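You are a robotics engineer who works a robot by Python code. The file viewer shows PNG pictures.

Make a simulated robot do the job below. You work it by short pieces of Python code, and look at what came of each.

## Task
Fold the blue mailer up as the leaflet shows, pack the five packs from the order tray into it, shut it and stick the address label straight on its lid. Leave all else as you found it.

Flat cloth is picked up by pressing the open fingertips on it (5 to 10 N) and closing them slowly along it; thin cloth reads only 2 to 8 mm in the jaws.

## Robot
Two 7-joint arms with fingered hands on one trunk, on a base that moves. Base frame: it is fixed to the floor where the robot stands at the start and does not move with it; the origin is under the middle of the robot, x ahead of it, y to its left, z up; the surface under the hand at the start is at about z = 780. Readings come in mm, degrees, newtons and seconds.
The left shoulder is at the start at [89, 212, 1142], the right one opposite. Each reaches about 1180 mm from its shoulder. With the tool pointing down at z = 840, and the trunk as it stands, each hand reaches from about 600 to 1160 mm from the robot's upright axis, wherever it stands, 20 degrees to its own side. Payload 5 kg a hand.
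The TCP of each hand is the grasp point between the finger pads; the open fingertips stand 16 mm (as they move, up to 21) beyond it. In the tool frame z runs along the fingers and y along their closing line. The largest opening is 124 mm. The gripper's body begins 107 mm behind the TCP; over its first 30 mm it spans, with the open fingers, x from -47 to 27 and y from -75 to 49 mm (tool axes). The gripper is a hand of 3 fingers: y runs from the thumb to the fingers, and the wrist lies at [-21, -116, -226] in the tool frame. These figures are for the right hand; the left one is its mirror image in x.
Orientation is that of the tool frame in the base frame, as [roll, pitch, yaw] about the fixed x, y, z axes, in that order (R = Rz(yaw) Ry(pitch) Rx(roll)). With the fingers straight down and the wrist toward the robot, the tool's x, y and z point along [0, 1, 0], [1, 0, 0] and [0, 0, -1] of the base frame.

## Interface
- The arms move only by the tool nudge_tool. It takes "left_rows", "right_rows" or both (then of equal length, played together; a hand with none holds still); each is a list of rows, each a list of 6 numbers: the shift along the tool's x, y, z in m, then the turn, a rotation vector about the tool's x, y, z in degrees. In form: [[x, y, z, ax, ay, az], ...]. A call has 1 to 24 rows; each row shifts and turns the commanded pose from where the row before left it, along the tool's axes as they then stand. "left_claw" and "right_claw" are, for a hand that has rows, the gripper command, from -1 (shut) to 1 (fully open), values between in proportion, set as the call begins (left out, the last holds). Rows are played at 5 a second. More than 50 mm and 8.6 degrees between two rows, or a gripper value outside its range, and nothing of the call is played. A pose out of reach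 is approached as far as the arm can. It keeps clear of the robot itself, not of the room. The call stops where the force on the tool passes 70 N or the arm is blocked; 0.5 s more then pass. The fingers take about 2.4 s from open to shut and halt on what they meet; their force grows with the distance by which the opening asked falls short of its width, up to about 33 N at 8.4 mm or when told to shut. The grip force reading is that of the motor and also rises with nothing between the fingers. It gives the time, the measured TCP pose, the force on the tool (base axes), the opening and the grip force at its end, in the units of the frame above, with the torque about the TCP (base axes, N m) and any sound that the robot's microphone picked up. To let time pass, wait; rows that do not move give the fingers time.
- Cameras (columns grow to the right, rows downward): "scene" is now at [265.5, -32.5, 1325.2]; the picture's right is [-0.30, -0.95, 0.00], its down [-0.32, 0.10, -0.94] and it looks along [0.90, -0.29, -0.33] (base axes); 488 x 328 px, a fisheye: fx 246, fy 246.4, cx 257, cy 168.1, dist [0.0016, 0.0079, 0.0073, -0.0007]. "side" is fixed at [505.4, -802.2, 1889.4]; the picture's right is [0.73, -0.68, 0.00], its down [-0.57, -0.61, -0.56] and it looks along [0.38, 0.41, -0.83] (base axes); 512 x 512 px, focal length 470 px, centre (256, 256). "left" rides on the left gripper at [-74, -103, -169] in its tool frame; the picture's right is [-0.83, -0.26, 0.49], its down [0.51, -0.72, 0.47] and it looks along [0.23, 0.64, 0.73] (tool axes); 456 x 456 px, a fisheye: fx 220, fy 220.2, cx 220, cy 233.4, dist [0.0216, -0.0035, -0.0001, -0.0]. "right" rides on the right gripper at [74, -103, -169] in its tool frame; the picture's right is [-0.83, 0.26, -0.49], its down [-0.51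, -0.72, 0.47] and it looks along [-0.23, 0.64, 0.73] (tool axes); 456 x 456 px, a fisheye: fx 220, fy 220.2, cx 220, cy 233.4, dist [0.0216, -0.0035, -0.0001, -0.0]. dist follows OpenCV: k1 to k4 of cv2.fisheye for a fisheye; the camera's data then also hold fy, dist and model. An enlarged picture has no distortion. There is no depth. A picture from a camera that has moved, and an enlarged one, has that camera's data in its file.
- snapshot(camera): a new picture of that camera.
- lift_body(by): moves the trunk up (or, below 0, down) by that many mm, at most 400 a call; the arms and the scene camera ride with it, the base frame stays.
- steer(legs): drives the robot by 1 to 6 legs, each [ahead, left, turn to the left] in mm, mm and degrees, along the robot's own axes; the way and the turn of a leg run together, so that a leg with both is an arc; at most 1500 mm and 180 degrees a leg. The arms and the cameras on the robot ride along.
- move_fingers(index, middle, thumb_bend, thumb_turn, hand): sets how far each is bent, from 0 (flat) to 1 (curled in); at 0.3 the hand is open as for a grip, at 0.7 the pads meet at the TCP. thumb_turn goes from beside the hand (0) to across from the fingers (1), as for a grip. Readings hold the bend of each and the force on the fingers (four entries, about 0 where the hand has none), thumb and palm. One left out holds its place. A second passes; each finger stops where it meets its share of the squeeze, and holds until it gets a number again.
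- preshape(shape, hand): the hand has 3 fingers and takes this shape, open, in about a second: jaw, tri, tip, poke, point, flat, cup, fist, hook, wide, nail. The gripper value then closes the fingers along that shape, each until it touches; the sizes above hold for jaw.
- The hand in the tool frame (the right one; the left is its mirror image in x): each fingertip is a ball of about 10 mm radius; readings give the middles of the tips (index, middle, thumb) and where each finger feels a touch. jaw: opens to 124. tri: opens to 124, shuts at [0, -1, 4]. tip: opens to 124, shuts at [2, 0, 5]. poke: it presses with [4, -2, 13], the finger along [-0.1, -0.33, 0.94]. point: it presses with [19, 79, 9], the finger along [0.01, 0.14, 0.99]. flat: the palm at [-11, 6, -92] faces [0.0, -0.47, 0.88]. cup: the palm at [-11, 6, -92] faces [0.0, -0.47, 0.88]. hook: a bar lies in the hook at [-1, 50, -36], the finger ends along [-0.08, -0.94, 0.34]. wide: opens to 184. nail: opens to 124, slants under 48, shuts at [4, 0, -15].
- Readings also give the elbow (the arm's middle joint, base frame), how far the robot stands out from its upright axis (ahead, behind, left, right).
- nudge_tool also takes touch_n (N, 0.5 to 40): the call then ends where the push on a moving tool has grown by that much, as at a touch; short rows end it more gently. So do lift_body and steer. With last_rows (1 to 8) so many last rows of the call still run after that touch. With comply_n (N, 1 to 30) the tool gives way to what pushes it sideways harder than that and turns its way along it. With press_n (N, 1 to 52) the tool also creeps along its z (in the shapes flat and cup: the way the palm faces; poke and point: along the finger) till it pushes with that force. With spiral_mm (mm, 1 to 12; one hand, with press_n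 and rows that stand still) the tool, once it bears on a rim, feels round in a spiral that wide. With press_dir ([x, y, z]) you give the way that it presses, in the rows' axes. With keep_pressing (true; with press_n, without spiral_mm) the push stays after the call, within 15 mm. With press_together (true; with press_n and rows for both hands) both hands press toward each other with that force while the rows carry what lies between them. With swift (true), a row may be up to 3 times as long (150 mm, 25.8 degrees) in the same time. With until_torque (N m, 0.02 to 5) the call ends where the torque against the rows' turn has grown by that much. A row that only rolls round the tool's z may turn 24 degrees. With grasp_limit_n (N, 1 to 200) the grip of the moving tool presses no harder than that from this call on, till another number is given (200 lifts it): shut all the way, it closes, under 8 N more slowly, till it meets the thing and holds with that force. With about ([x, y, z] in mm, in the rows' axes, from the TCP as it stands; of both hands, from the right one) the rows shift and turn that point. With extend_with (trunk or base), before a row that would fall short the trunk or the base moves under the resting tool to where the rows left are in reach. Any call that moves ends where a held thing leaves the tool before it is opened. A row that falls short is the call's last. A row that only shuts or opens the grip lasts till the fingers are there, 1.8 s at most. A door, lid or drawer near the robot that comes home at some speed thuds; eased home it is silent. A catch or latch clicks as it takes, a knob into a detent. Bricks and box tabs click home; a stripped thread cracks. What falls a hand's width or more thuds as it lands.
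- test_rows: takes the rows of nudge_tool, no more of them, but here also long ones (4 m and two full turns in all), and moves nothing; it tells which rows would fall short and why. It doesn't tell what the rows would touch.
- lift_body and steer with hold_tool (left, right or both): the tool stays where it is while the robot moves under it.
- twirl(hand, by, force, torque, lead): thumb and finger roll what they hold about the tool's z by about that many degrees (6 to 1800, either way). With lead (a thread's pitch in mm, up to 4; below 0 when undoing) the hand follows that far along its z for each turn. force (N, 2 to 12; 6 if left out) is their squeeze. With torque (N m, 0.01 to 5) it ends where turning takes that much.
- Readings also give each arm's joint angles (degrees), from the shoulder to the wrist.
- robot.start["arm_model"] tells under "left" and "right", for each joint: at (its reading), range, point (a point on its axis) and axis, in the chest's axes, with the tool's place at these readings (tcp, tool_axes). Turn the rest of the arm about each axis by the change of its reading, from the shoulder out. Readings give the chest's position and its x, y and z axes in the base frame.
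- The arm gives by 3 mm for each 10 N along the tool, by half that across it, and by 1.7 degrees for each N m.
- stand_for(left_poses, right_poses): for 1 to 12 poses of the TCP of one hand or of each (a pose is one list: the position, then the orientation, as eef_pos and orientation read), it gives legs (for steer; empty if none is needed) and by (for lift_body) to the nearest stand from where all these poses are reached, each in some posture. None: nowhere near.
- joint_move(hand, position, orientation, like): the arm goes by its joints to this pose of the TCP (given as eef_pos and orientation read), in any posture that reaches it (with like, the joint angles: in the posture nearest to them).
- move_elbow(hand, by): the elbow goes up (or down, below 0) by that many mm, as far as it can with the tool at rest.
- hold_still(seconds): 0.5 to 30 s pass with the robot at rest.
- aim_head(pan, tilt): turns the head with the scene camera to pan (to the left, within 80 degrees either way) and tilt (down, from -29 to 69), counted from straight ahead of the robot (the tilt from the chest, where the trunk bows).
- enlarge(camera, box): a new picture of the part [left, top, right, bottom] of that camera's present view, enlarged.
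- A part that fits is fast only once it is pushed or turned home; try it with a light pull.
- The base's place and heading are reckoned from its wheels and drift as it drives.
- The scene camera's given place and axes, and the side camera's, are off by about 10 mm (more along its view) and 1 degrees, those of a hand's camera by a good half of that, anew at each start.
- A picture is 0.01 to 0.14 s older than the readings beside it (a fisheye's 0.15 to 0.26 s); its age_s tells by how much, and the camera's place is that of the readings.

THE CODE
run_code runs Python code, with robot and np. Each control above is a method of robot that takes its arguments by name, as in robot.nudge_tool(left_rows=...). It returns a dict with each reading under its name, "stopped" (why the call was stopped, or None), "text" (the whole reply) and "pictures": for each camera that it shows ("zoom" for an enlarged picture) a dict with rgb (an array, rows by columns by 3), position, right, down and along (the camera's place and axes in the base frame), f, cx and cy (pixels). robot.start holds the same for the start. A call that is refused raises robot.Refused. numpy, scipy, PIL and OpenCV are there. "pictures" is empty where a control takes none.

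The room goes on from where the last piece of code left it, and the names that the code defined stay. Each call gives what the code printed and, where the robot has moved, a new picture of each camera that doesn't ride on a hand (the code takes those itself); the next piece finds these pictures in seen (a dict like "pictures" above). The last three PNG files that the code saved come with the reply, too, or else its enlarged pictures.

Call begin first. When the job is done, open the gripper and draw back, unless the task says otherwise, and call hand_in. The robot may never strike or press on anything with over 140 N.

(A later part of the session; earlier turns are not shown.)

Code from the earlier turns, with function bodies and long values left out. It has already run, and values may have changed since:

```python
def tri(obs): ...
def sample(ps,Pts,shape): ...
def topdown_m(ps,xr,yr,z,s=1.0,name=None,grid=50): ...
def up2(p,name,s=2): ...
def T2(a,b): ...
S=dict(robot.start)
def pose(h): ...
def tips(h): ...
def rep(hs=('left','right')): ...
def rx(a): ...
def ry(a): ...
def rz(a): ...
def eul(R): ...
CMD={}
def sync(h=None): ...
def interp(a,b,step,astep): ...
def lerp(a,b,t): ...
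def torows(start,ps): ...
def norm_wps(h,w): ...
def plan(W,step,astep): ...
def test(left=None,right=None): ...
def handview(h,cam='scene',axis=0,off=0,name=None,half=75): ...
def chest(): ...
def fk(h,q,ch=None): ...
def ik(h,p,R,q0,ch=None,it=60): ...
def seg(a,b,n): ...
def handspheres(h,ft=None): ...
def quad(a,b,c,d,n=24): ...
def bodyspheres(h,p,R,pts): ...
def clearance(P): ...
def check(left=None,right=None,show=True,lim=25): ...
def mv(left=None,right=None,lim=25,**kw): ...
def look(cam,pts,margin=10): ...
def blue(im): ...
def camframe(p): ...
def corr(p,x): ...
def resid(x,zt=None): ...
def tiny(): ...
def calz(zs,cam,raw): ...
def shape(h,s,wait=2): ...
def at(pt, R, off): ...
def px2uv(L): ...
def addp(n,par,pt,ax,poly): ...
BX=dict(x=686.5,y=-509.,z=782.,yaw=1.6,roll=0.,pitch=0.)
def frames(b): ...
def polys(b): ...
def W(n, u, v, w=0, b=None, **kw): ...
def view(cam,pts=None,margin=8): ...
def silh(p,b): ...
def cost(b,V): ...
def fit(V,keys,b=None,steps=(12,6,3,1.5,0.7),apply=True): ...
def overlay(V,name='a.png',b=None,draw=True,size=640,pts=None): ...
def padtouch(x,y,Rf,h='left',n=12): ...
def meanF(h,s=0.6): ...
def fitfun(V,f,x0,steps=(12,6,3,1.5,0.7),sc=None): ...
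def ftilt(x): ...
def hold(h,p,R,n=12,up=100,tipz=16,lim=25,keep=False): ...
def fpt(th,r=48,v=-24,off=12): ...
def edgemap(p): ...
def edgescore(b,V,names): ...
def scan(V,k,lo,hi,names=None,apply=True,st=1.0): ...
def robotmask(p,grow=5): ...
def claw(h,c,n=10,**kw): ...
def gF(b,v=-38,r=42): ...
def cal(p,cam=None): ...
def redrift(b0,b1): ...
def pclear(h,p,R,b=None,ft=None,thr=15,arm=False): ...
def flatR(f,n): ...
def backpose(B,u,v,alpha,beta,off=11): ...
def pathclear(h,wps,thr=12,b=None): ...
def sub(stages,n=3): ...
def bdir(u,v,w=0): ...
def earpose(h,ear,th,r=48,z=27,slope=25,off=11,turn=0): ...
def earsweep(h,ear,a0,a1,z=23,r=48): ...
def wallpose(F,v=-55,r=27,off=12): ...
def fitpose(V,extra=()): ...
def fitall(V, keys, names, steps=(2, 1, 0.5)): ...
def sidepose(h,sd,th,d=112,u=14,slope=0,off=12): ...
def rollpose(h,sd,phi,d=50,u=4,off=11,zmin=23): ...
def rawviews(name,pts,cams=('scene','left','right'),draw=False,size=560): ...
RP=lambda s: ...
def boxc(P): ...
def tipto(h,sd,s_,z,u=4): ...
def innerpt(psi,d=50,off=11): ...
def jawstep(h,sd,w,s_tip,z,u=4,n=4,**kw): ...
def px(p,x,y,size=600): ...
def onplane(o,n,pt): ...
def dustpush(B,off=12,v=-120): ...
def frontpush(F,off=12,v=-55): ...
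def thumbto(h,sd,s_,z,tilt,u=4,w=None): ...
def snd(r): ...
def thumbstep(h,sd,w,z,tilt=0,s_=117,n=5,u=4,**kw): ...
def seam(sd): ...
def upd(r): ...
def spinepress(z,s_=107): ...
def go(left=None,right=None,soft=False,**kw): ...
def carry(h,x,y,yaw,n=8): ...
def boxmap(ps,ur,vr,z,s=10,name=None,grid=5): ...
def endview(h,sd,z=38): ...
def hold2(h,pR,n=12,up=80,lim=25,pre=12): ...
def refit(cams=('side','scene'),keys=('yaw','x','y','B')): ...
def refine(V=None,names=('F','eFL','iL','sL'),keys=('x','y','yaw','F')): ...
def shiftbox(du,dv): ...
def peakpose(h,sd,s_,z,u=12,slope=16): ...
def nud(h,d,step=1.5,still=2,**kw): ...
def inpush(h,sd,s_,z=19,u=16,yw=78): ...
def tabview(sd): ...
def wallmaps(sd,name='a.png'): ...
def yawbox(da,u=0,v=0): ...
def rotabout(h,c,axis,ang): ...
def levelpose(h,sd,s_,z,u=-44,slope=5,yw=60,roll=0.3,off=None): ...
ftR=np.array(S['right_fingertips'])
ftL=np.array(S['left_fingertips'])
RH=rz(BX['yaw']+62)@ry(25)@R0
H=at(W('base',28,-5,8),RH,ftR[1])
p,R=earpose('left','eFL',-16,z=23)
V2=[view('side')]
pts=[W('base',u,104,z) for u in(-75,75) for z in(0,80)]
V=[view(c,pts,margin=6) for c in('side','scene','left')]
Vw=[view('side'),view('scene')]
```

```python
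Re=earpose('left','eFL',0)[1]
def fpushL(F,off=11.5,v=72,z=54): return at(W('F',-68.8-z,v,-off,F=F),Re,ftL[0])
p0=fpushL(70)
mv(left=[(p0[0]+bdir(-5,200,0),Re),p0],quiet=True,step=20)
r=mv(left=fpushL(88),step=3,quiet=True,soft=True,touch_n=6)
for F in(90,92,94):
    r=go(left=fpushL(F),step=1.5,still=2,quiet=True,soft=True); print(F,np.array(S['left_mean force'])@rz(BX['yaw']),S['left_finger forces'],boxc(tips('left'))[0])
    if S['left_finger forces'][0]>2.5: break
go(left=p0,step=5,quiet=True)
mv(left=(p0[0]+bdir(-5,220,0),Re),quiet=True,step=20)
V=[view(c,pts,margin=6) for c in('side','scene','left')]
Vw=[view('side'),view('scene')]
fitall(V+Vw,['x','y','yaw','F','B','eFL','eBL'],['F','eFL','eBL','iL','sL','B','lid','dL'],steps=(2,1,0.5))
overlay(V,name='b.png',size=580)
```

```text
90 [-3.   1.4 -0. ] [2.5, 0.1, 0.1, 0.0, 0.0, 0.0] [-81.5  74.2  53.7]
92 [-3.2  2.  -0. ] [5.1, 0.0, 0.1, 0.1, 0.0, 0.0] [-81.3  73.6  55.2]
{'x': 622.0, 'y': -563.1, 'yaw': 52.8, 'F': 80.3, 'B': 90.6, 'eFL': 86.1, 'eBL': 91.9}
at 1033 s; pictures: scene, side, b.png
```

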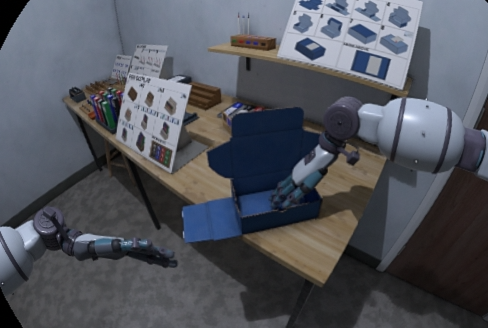

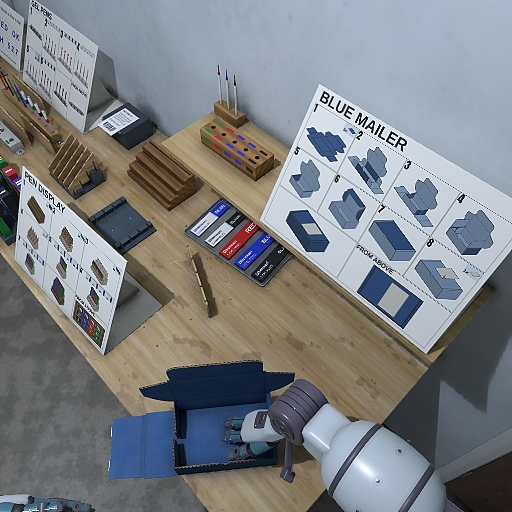

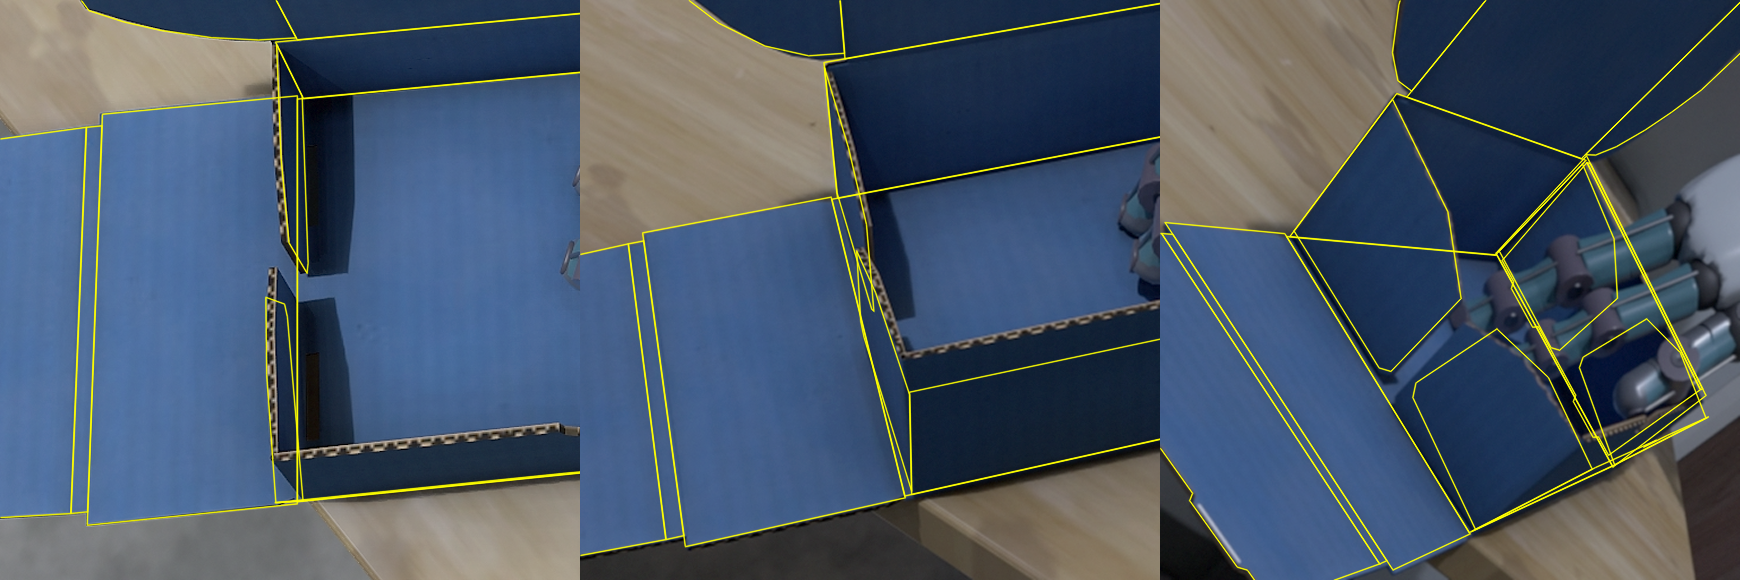

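```python
BX['F']=91; BX['eFL']=88
fitall(V+Vw,['x','y','yaw','F','B','eFL','eBL'],['F','eFL','eBL','iL','sL','B','lid','dL'],steps=(1,0.5))
overlay(V,name='b.png',size=580)
print(S['right_contact_force'],boxc(tips('right')).round(0))
ths=[-8,0,15,30,45,60,75,85,90]
for th in ths:
    p,R=sidepose('left','L',th); T=p+ftL@R.T; print(th,boxc(T).round(0).tolist(),T[:,0].round(0),pclear('left',p,R,b=dict(BX,sL=max(th,0)),thr=12))
p,R=sidepose('left','L',-8)
print(check(left=[(p+bdir(-20,90,0),R),(p,R)]+[sidepose('left','L',t) for t in ths[1:]]))
print(boxc(CMD['left'][0]+ftL@CMD['left'][1].T))
```

```text
{'x': 621.7, 'y': -563.7, 'yaw': 52.6, 'F': 91.2, 'B': 90.6, 'eFL': 86.6, 'eBL': 92.2}
[1.1, 1.9, 10.1] [[ -4.   3.  18.]
 [ 28.  -3.   9.]
 [-52. -13.  63.]]
-8 [[-18.0, 228.0, -20.0], [13.0, 215.0, -21.0], [-52.0, 286.0, -20.0]] [430. 459. 363.] {'iL:index': 6, 'iL:middle': 8}
0 [[-18.0, 231.0, -4.0], [13.0, 218.0, -5.0], [-52.0, 288.0, -5.0]] [427. 457. 361.] {'iL:index': -8, 'iL:middle': -7}
15 [[-18.0, 230.0, 25.0], [13.0, 217.0, 24.0], [-52.0, 288.0, 25.0]] [428. 457. 362.] {'iL:index': -2, 'iL:middle': 1}
30 [[-18.0, 222.0, 53.0], [13.0, 209.0, 52.0], [-52.0, 279.0, 53.0]] [435. 464. 368.] {'iL:index': 2, 'iL:middle': 1}
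45 [[-18.0, 207.0, 78.0], [13.0, 194.0, 77.0], [-52.0, 264.0, 78.0]] [447. 476. 380.] {'iL:index': 5, 'iL:middle': 1}
60 [[-18.0, 186.0, 99.0], [13.0, 172.0, 98.0], [-52.0, 243.0, 98.0]] [464. 493. 397.] {'iL:index': 9, 'iL:middle': 1}
75 [[-18.0, 160.0, 113.0], [13.0, 147.0, 112.0], [-52.0, 217.0, 112.0]] [484. 513. 418.] {'iL:index': 11, 'iL:middle': 1}
85 [[-18.0, 141.0, 118.0], [13.0, 128.0, 117.0], [-52.0, 198.0, 118.0]] [499. 528. 433.] {'iL:middle': 1}
90 [[-18.0, 131.0, 120.0], [13.0, 118.0, 119.0], [-52.0, 188.0, 119.0]] [507. 536. 440.] {'iL:middle': 1}
check: every row is in reach {} {'left': (array([ 63.,  53., -38., 105., 111., -53., -58.]), 0, array([-143., -360.,  925.]))}
True
[[-120.5  286.6   46.8]
 [-121.5  287.8   13.1]
 [-122.4  323.7  102.3]]
at 1033 s; pictures: scene, side, b.png
```

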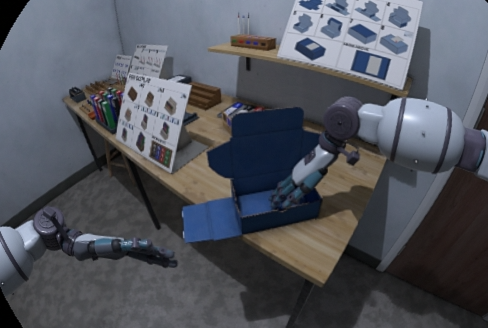

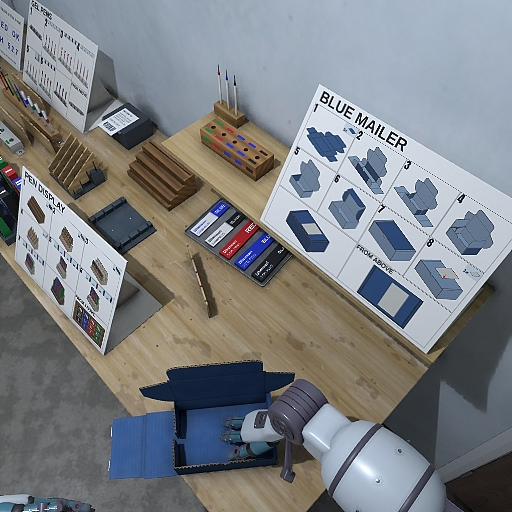

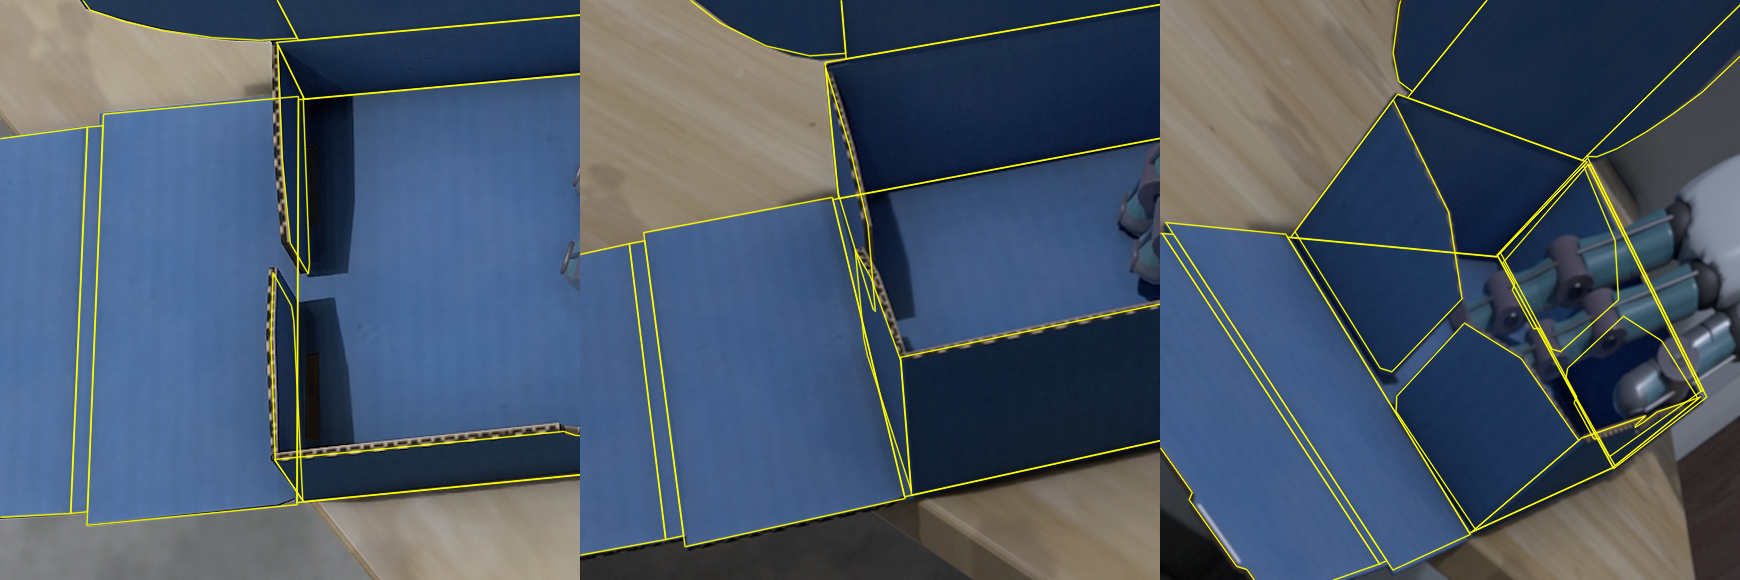

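```python
FT={'left':ftL,'right':ftR}
def sidepose(h,sd,th,d=112,u=14,slope=0,off=12):
    s=1 if sd=='L' else -1
    pt=W('s'+sd,u,s*(106.5+d),-off,**{'s'+sd:th})
    f=bdir(0,-s,0)*np.cos(np.radians(slope))+np.array([0,0,-1])*np.sin(np.radians(slope))
    return at(pt,flatR(f,[0,0,-1]),FT[h][1])
def repress(h,n):
    pd=[float(x) for x in CMD[h][1].T@[0,0,-1]]
    go(**{h:(None,None)},still=7,press_n=n,press_dir=pd,quiet=True); sync(h); print('hold',h,S[h+'_contact_force'],boxc(tips(h)).round(0).tolist())
repress('right',18)
p,R=sidepose('left','L',-9)
mv(left=[(p+bdir(-20,90,0),R),(p+bdir(0,55,0),R),(p,R)],quiet=True,step=20)
mv(left=[sidepose('left','L',t) for t in (0,10,20,30,40,50,60,70,80)],step=7,quiet=True,touch_n=8,lim=10)
print(meanF('left'),S['left_finger forces'],S['right_contact_force'])
V=[view('side'),view('scene')]
overlay(V,name='b.png',size=700,b=dict(BX,sL=80))
```

```text
hold right [2.0, -0.2, 15.3] [[-1.0, 4.0, 16.0], [31.0, -2.0, 8.0], [-50.0, -13.0, 60.0]]
[-1.5  0.1  0.5] [0.0, 0.7, 0.1, 0.0, 0.0, 0.0] [1.5, -0.8, 18.0]
at 1048 s; pictures: scene, side, b.png
```

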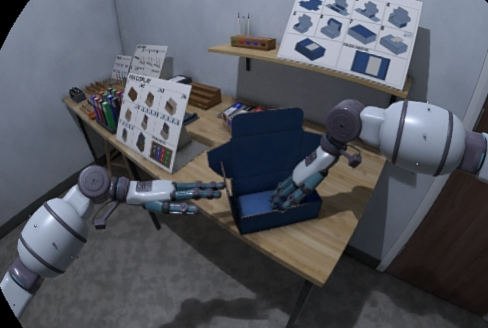

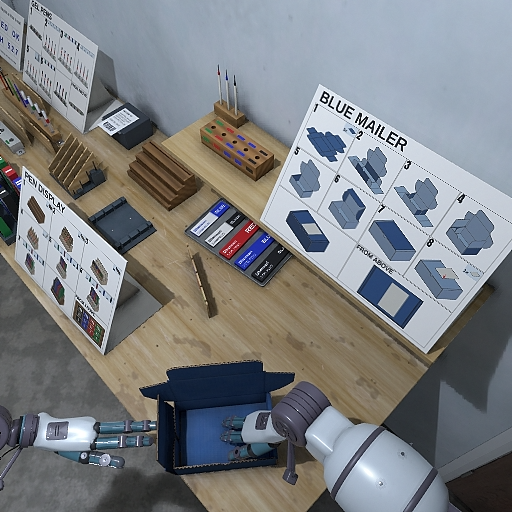

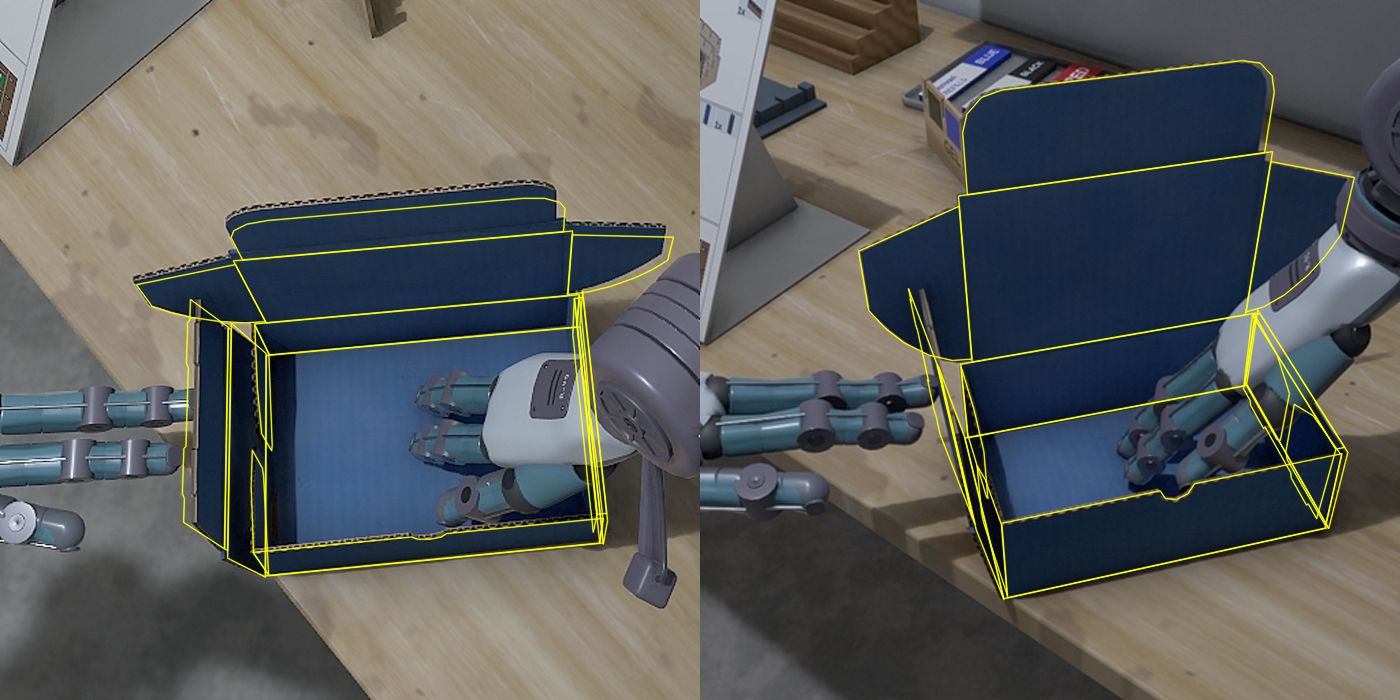

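```python
mv(left=[sidepose('left','L',t) for t in (88,94)],step=4,quiet=True,touch_n=8,lim=10)
print(meanF('left'),S['left_finger forces'])
Va=[view('side')]
mv(left=[sidepose('left','L',t) for t in (75,55)]+[(sidepose('left','L',55)[0]+bdir(0,50,20),None)],step=10,quiet=True,lim=10)
BX['sL']=58; V=[view('side'),view('scene')]; scan(V,'sL',40,85,names=['sL','iL']); 
fitall(V,['x','y','yaw','F','B','sL','iL'],['F','eFL','eBL','iL','sL','B','lid','dL','T','dR'],steps=(1,0.5))
overlay(Va+V,name='b.png',size=580)
print(boxc(CMD['left'][0]))
```

```text
[-1.1  1.8 -0.4] [0.0, 1.0, 0.0, 0.2, 0.0, 0.0]
sL 60.0 per view [59. 60.] [2.5 2.6]
{'x': 621.0, 'y': -563.3, 'yaw': 53.0, 'F': 90.8, 'B': 89.1, 'sL': 59.5, 'iL': 2.3}
[  2.  333.5  21.9]
at 1054 s; pictures: scene, side, b.png
```

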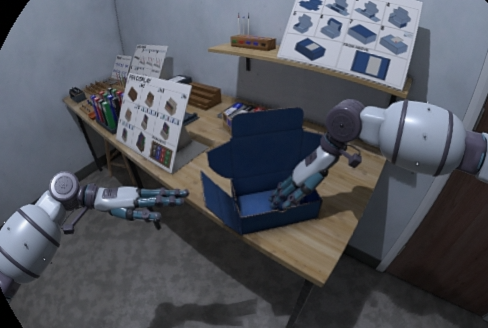

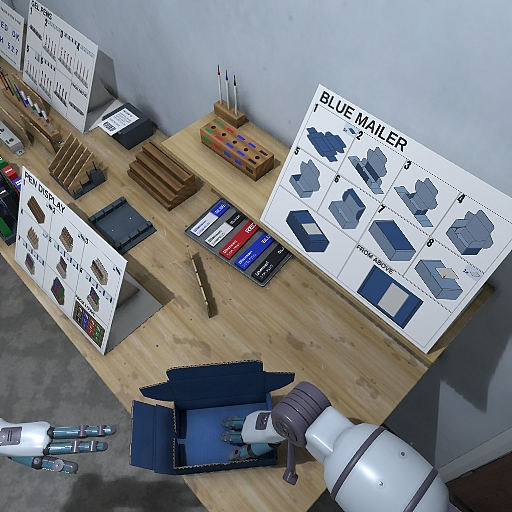

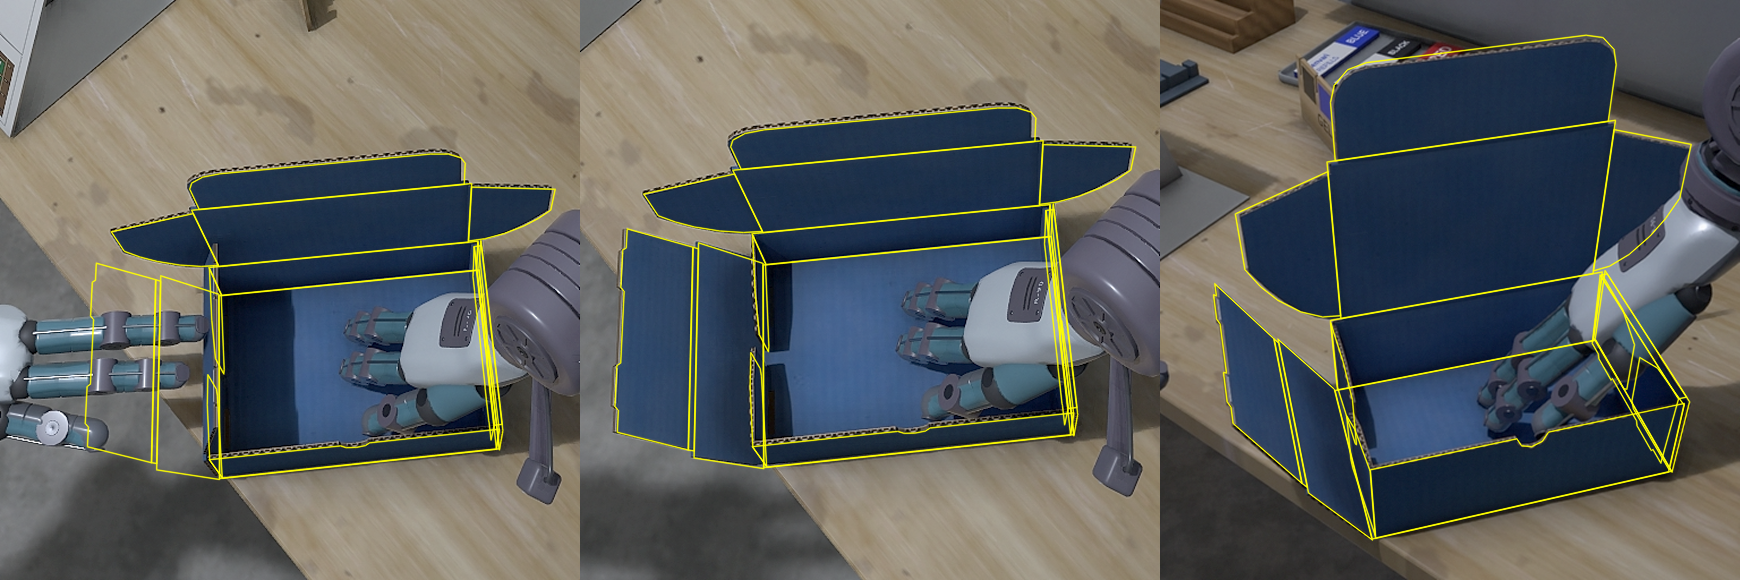

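```python
mv(left=(CMD['left'][0]+[0,0,60],None),quiet=True)
shape('left','jaw'); claw('left',-1+2*60/124,n=10,grasp_limit_n=200)
UU=14
P=[rollpose('left','L',phi,u=UU) for phi in (48,60,75,90,105,120,135,150,165,180)]
for (p,R),kw in P: print(kw,boxc(p+np.array(S['left_fingertips'])@R.T).round(0).tolist(),pclear('left',p,R,b=dict(BX,**kw),thr=12))
p,R=P[0][0]
print(check(left=[(p+bdir(0,30,30),R)]+[x[0] for x in P]))
```

```text
left jaw [[-9.5, 71.1, 4.4], [16.4, 71.6, 5.2], [0.3, -73.4, 1.8]]
left claw -0.032258064516129004 w 59.3 grip 0.0 [[-7.8, 39.0, 4.2], [16.3, 40.0, 4.5], [0.0, -41.1, 3.9]] [0.1, 0.0, 0.1, 0.1, 0.0, 0.0] None
{'sL': 48, 'pL': 0.0, 'iL': 0.0} [[2.0, 200.0, 87.0], [26.0, 199.0, 87.0], [10.0, 280.0, 88.0]] {'iL:index': -9, 'iL:middle': -10}
{'sL': 60, 'pL': 0.0, 'iL': 0.0} [[2.0, 180.0, 105.0], [26.0, 179.0, 105.0], [10.0, 260.0, 105.0]] {'iL:index': -8, 'iL:middle': -9}
{'sL': 75, 'pL': 0.0, 'iL': 0.0} [[2.0, 151.0, 120.0], [26.0, 150.0, 120.0], [10.0, 231.0, 120.0]] {'iL:index': -4, 'iL:middle': -5}
{'sL': 90, 'pL': 0.0, 'iL': 0.0} [[2.0, 118.0, 127.0], [26.0, 117.0, 127.0], [10.0, 198.0, 128.0]] {'iL:index': 0, 'iL:middle': -1}
{'sL': 90, 'pL': 7.5, 'iL': 7.5} [[2.0, 104.0, 128.0], [26.0, 103.0, 128.0], [10.0, 184.0, 129.0]] {'iL:index': 1, 'iL:middle': 0}
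{'sL': 90, 'pL': 15.0, 'iL': 15.0} [[2.0, 90.0, 126.0], [26.0, 89.0, 126.0], [10.0, 170.0, 126.0]] {'iL:index': 1, 'iL:middle': 0}
{'sL': 90, 'pL': 22.5, 'iL': 22.5} [[2.0, 77.0, 120.0], [26.0, 76.0, 120.0], [10.0, 157.0, 120.0]] {'iL:index': 1, 'iL:middle': 0}
{'sL': 90, 'pL': 30.0, 'iL': 30.0} [[2.0, 66.0, 111.0], [26.0, 65.0, 111.0], [10.0, 146.0, 111.0]] {'iL:index': 1, 'iL:middle': 0}
{'sL': 90, 'pL': 37.5, 'iL': 37.5} [[2.0, 58.0, 100.0], [26.0, 57.0, 99.0], [10.0, 138.0, 100.0]] {'iL:index': 0, 'iL:middle': 0}
{'sL': 90, 'pL': 45.0, 'iL': 45.0} [[2.0, 53.0, 87.0], [26.0, 52.0, 86.0], [10.0, 133.0, 87.0]] {'iL:index': 0, 'iL:middle': 0}
check: every row is in reach {('both', 'hands'): (56, 'index', 'index')} {'left': (array([ 88.,  36., -53., 103.,  80., -75., -22.]), 0, array([  58., -342.,  962.]))}
True
at 1061 s; pictures: scene, side
```

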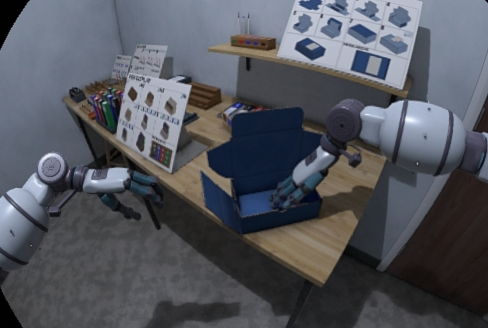

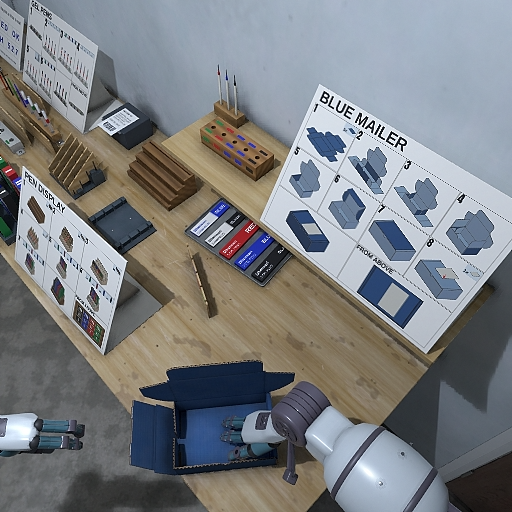

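```python
p,R=P[0][0]
mv(left=[(p+bdir(0,45,20),R),(p+bdir(0,15,0),R)],quiet=True,step=20)
mv(left=[x[0] for x in P[:4]],step=6,quiet=True,touch_n=8)
print(meanF('left'),S['left_finger forces'])
Va=[view('side')]
mv(left=[x[0] for x in P[4:]],step=5,quiet=True,touch_n=8)
print(meanF('left'),S['left_finger forces'],S['right_contact_force'])
BX.update(sL=90,pL=45,iL=45)
V=[view('side'),view('scene')]
overlay(Va+V,name='b.png',size=580)
overlay([view('scene',[W('base',-66,100,60)],margin=14),view('right',[W('base',u,100,60) for u in(-66,66)],margin=14)],size=600,draw=False)
```

```text
[ 0.   0.2 -0.1] [0.1, 0.6, 0.0, 0.1, 0.0, 0.0]
[0.3 0.2 1.4] [1.6, 0.0, 0.0, 0.0, 0.0, 0.1] [0.6, 0.2, 16.6]
at 1073 s; pictures: scene, side, b.png, a.png
```

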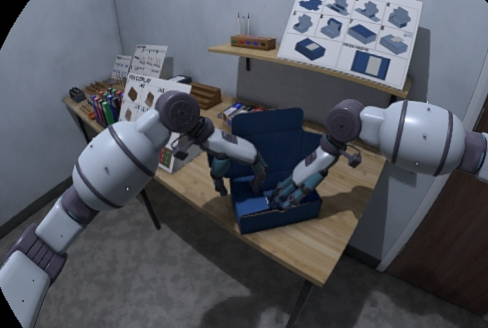

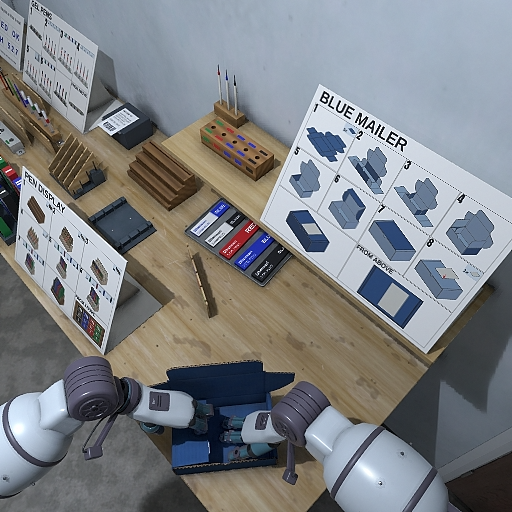

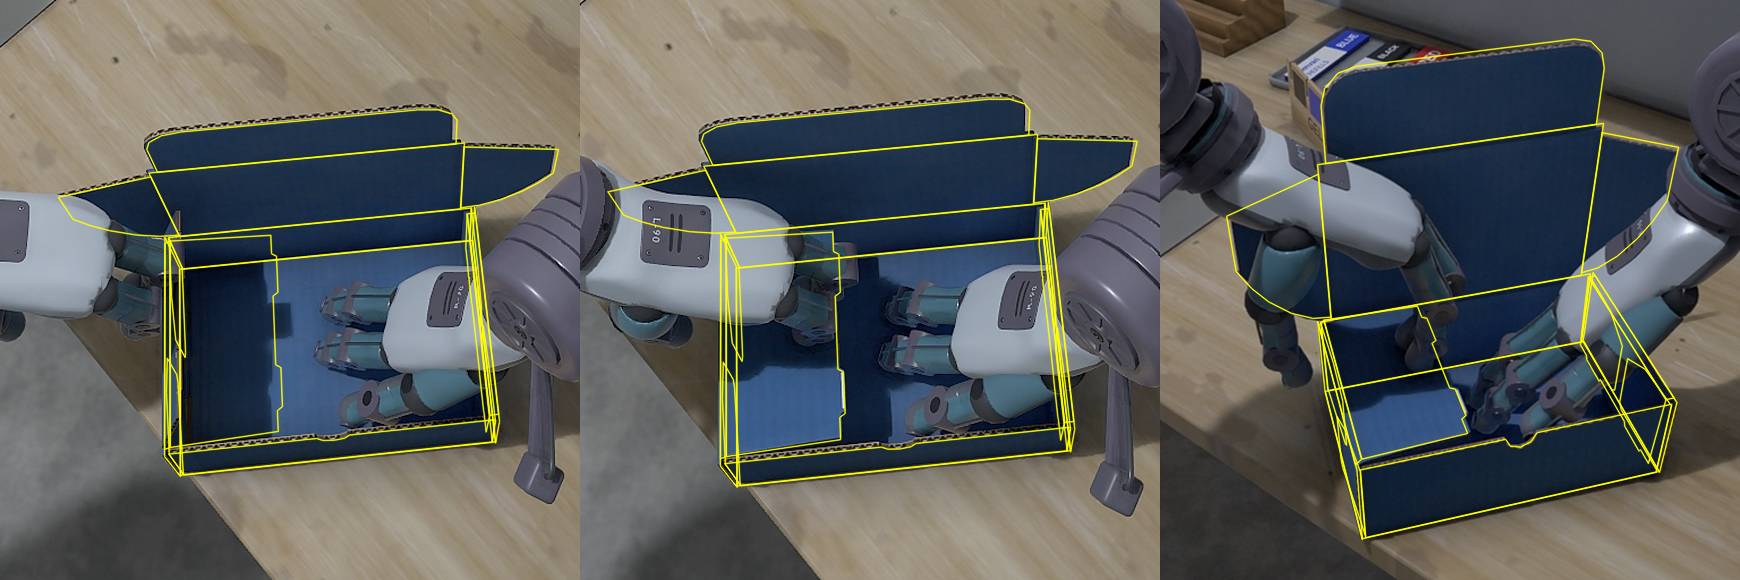

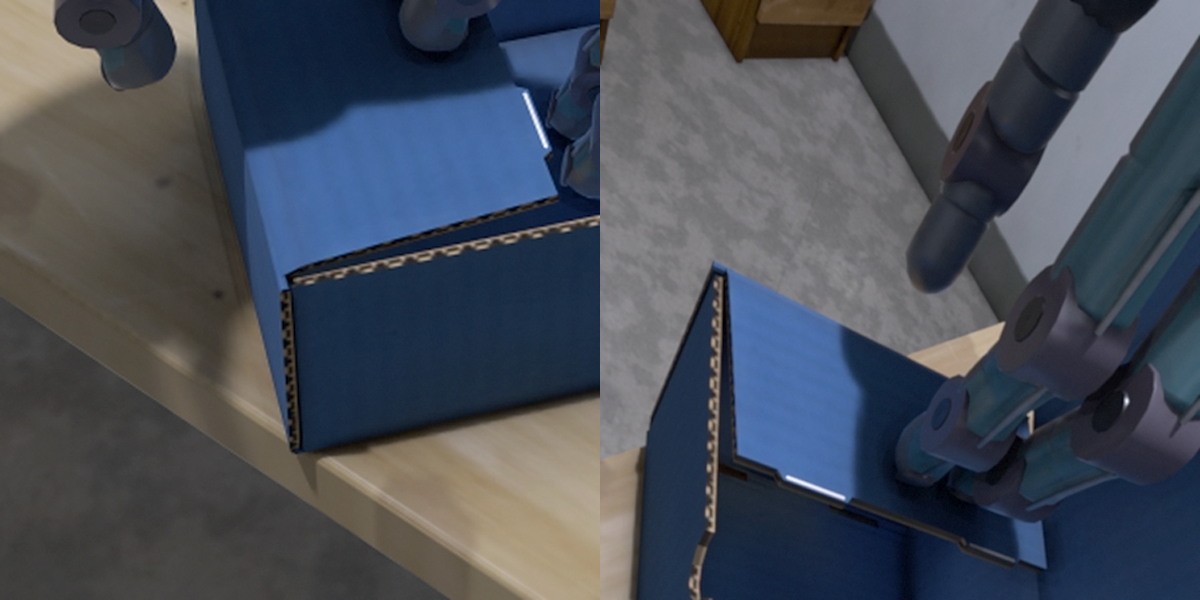

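```python
for w,z in((52,74),(48,62),(44,48)):
    r=thumbstep('left','L',w,z,s_=118,u=UU+3,n=6,touch_n=9,soft=True)
    if r['stopped']: break
overlay([view('scene',[W('base',-66,100,60)],margin=14),view('right',[W('base',u,100,60) for u in(-66,66)],margin=14),view('side',[W('base',0,90,50)],margin=30)],size=580,draw=False)
```

```text
w 52 50.8 None ff [0.1, 1.5, 0.0, 0.1, 0.1, 0.1] F [-0.4, 0.13, 1.41] [[8.0, 49.0, 76.0], [31.0, 48.0, 75.0], [16.0, 122.0, 76.0]] []
w 48 47.4 None ff [0.0, 1.2, 0.1, 0.0, 2.8, 0.0] F [-2.16, 1.85, 2.07] [[5.0, 54.0, 63.0], [29.0, 53.0, 64.0], [13.0, 121.0, 63.0]] []
w 44 36.8 stopped in row 4 (left hand): the force on the tool changed by as much as was asked; the commanded pose now lies on the row's line, as far along as the tool got ff [0.4, 1.8, 0.0, 0.1, 2.3, 0.1] F [-0.4, 0.2, 0.0] [[9.0, 63.0, 62.0], [31.0, 59.0, 61.0], [16.0, 117.0, 63.0]] []
at 1079 s; pictures: scene, side, a.png
```

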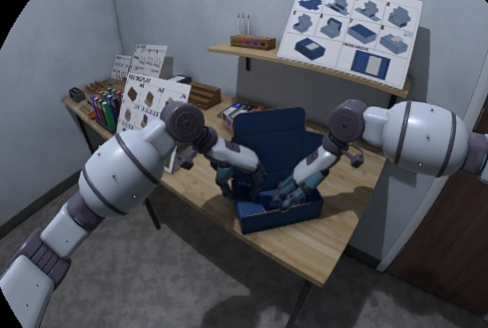

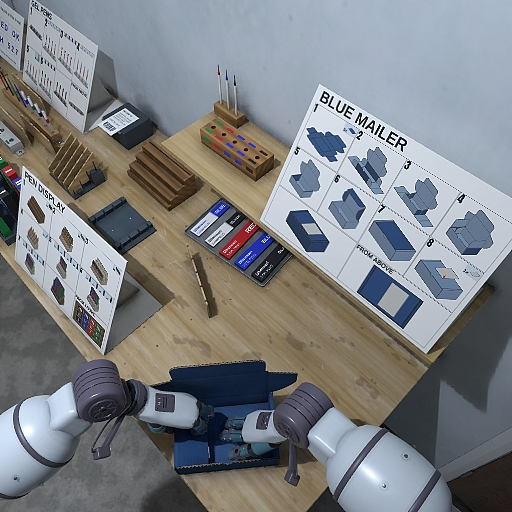

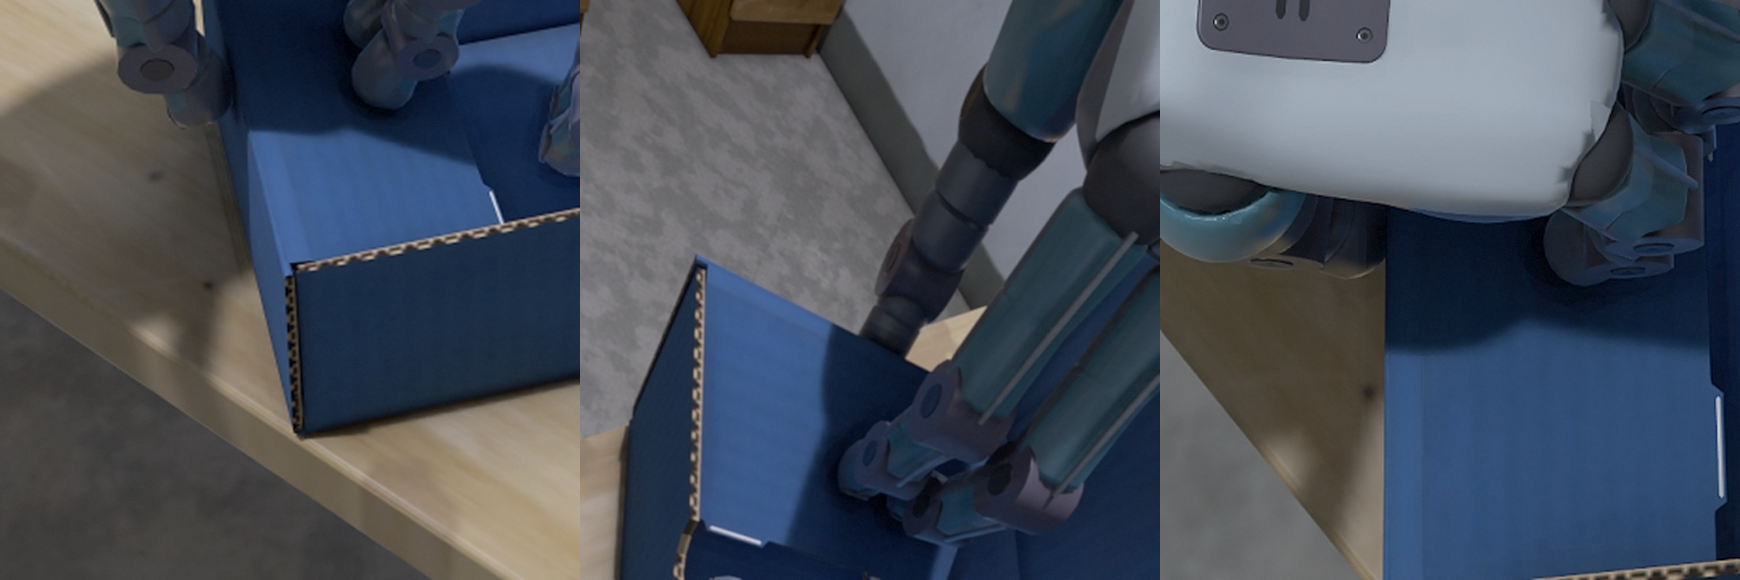

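```python
BX.update(pL=60,iL=57)
V=[view('side'),view('scene'),view('right')]
x,b=fitfun(V,lambda x:dict(BX,x=x[0],y=x[1],yaw=x[2],B=x[3]),[BX['x'],BX['y'],BX['yaw'],BX['B']],steps=(3,1.5,0.7),sc=[1,1,0.3,0.3]); BX.update(b)
fitall(V,['x','y','yaw','F','B'],['F','B','lid','dL','T','dR','sR'],steps=(1,0.5))
overlay(V,name='b.png',size=580); print(S['left_width'],boxc(tips('left')).round(0), S['right_contact_force'],boxc(tips('right')).round(0))
```

```text
{'x': 624.1, 'y': -564.1, 'yaw': 52.4, 'F': 90.1, 'B': 89.3}
36.8 [[  7.  66.  62.]
 [ 29.  62.  61.]
 [ 14. 120.  63.]] [1.4, -0.5, 7.0] [[ -2.   7.  22.]
 [ 25.  -5.   8.]
 [-52. -11.  64.]]
at 1079 s; pictures: b.png
```

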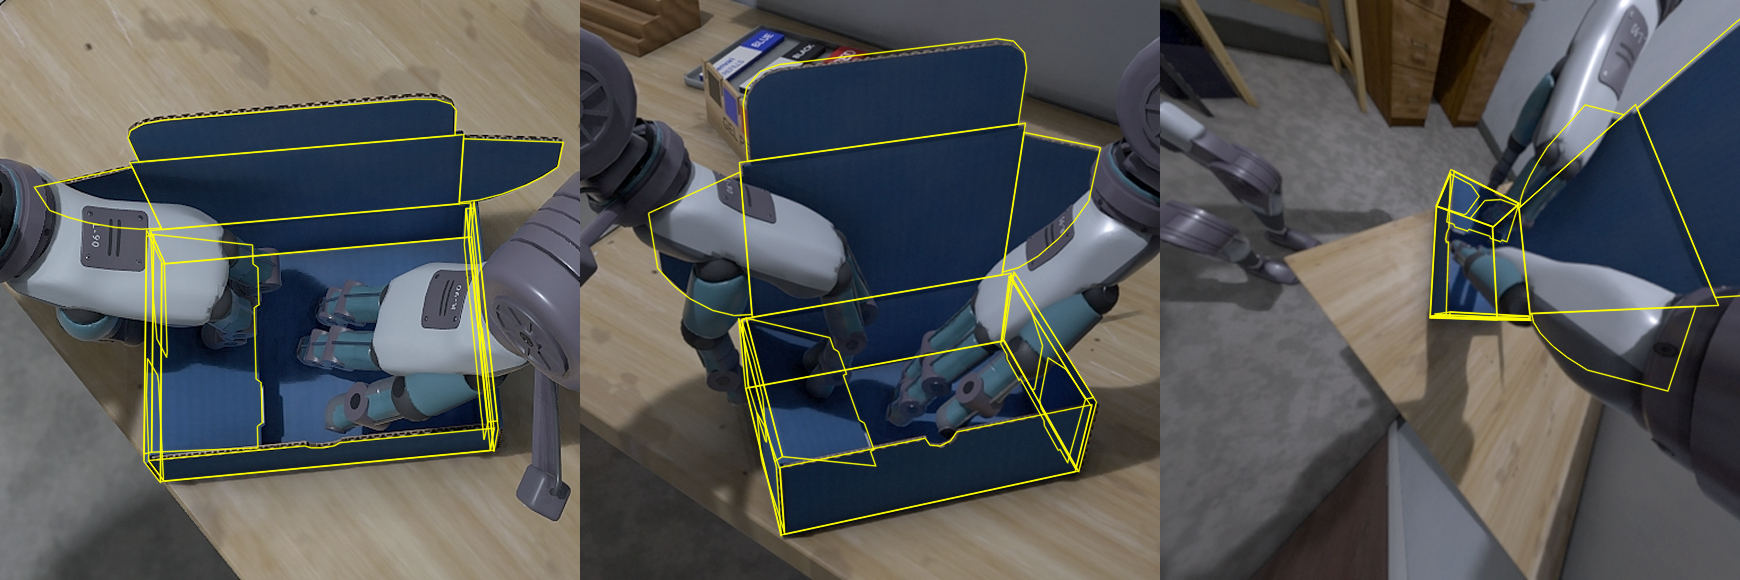

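```python
sync('left')
for w,z in((37,50),(37,38),(28,30),(18,27)):
    r=thumbstep('left','L',w,z,s_=120,u=UU+5,n=6,touch_n=10,soft=True)
    if r['stopped']: break
overlay([view('scene',[W('base',-66,100,60)],margin=14),view('right',[W('base',u,100,z) for u in(-66,66) for z in (0,70)],margin=6),view('side',[W('base',0,90,50)],margin=30)],size=580,draw=False)
```

```text
w 37 35.5 None ff [1.7, 0.9, 0.0, 0.1, 0.1, 0.1] F [0.31, -0.8, 2.74] [[6.0, 67.0, 49.0], [29.0, 63.0, 48.0], [13.0, 119.0, 49.0]] []
w 37 34.1 None ff [1.9, 0.2, 0.0, 0.0, 0.5, 0.0] F [0.73, -0.67, 1.93] [[6.0, 67.0, 35.0], [29.0, 65.0, 35.0], [14.0, 119.0, 36.0]] []
w 28 28.0 None ff [1.0, 0.6, 0.1, 0.1, 0.1, 0.0] F [0.73, -0.23, 2.34] [[6.0, 72.0, 28.0], [29.0, 72.0, 26.0], [13.0, 117.0, 28.0]] []
w 18 21.0 None ff [7.0, 2.2, 0.0, 0.1, 7.4, 0.0] F [1.03, -0.6, 3.91] [[6.0, 83.0, 26.0], [30.0, 82.0, 25.0], [15.0, 116.0, 28.0]] []
at 1089 s; pictures: scene, side, a.png
```

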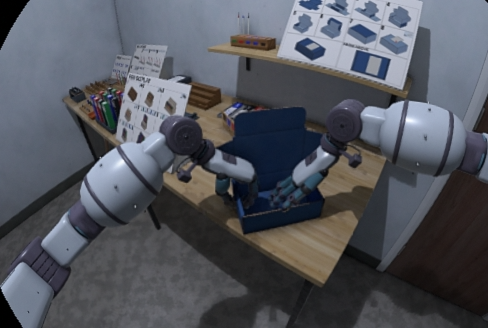

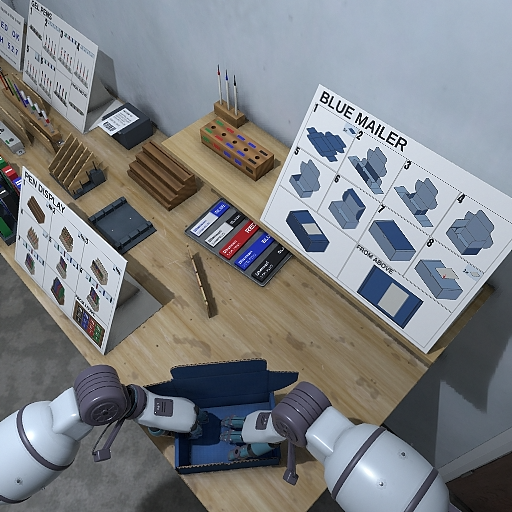

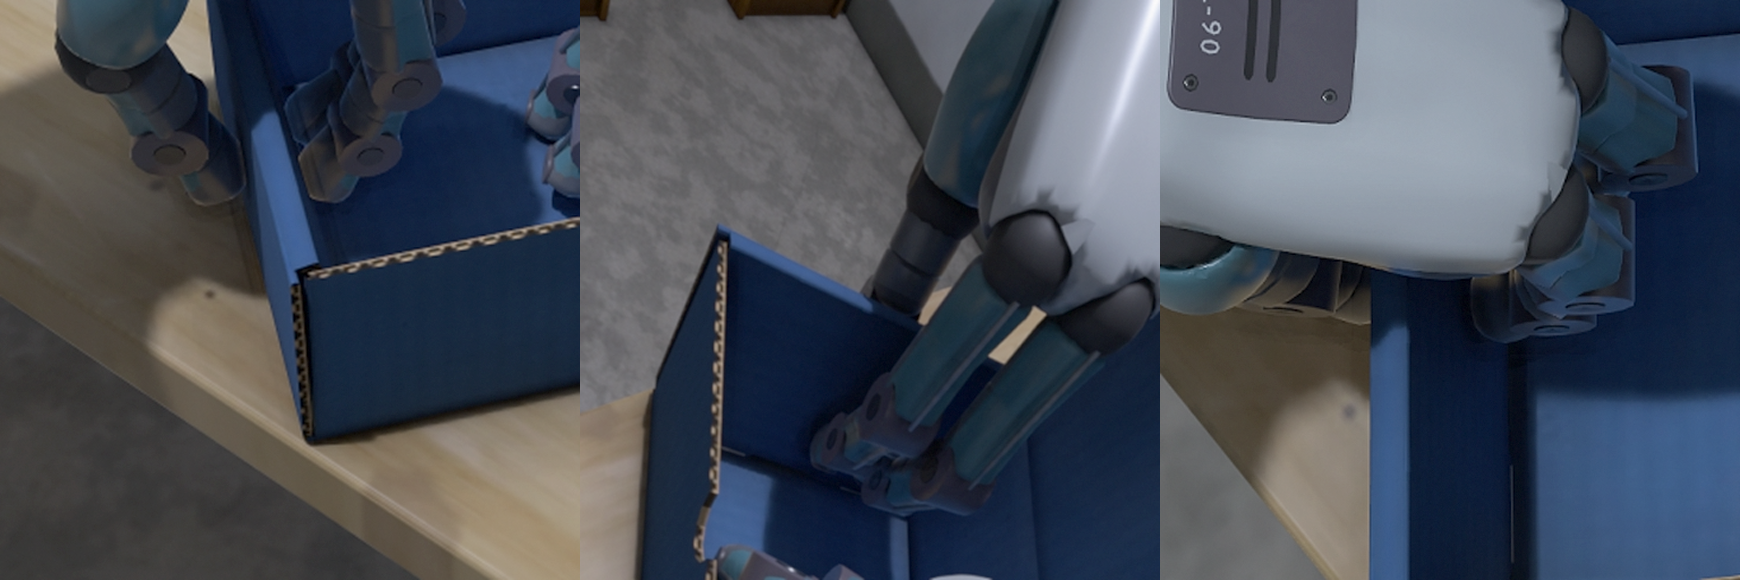

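```python
for w in(10,0):
    r=thumbstep('left','L',w,27,s_=117,u=UU+5,n=6,soft=True)
claw('left',-1,n=6); print(S['left_touch'])
overlay([view('scene',[W('base',-66,100,60)],margin=14),view('right',[W('base',u,100,z) for u in(-66,66) for z in (0,70)],margin=6),view('side',[W('base',-30,90,50)],margin=20)],size=580,draw=False)
```

```text
>> ['heard: click, click, click, click']
w 10 14.8 None ff [7.0, 2.3, 0.0, 0.1, 9.3, 0.0] F [-0.32, 0.61, 2.39] [[5.0, 89.0, 27.0], [28.0, 89.0, 26.0], [13.0, 114.0, 29.0]] ['heard: click, click, click, click']
w 0 11.5 None ff [19.3, 9.3, 0.0, 0.0, 25.6, 0.0] F [2.45, -1.68, 2.17] [[7.0, 93.0, 27.0], [30.0, 92.0, 27.0], [15.0, 116.0, 28.0]] []
left claw -1 w 11.1 grip 33.1 [[-11.1, 13.0, 4.1], [14.3, 14.0, 3.1], [-0.7, -10.2, 2.2]] [19.8, 9.3, 0.0, 0.0, 26.2, 0.1] None
[[-10.8, 7.0, 3.8], [14.8, 7.2, 2.8], [-0.7, -3.0, 1.9]]
at 1094 s; pictures: scene, side, a.png
```

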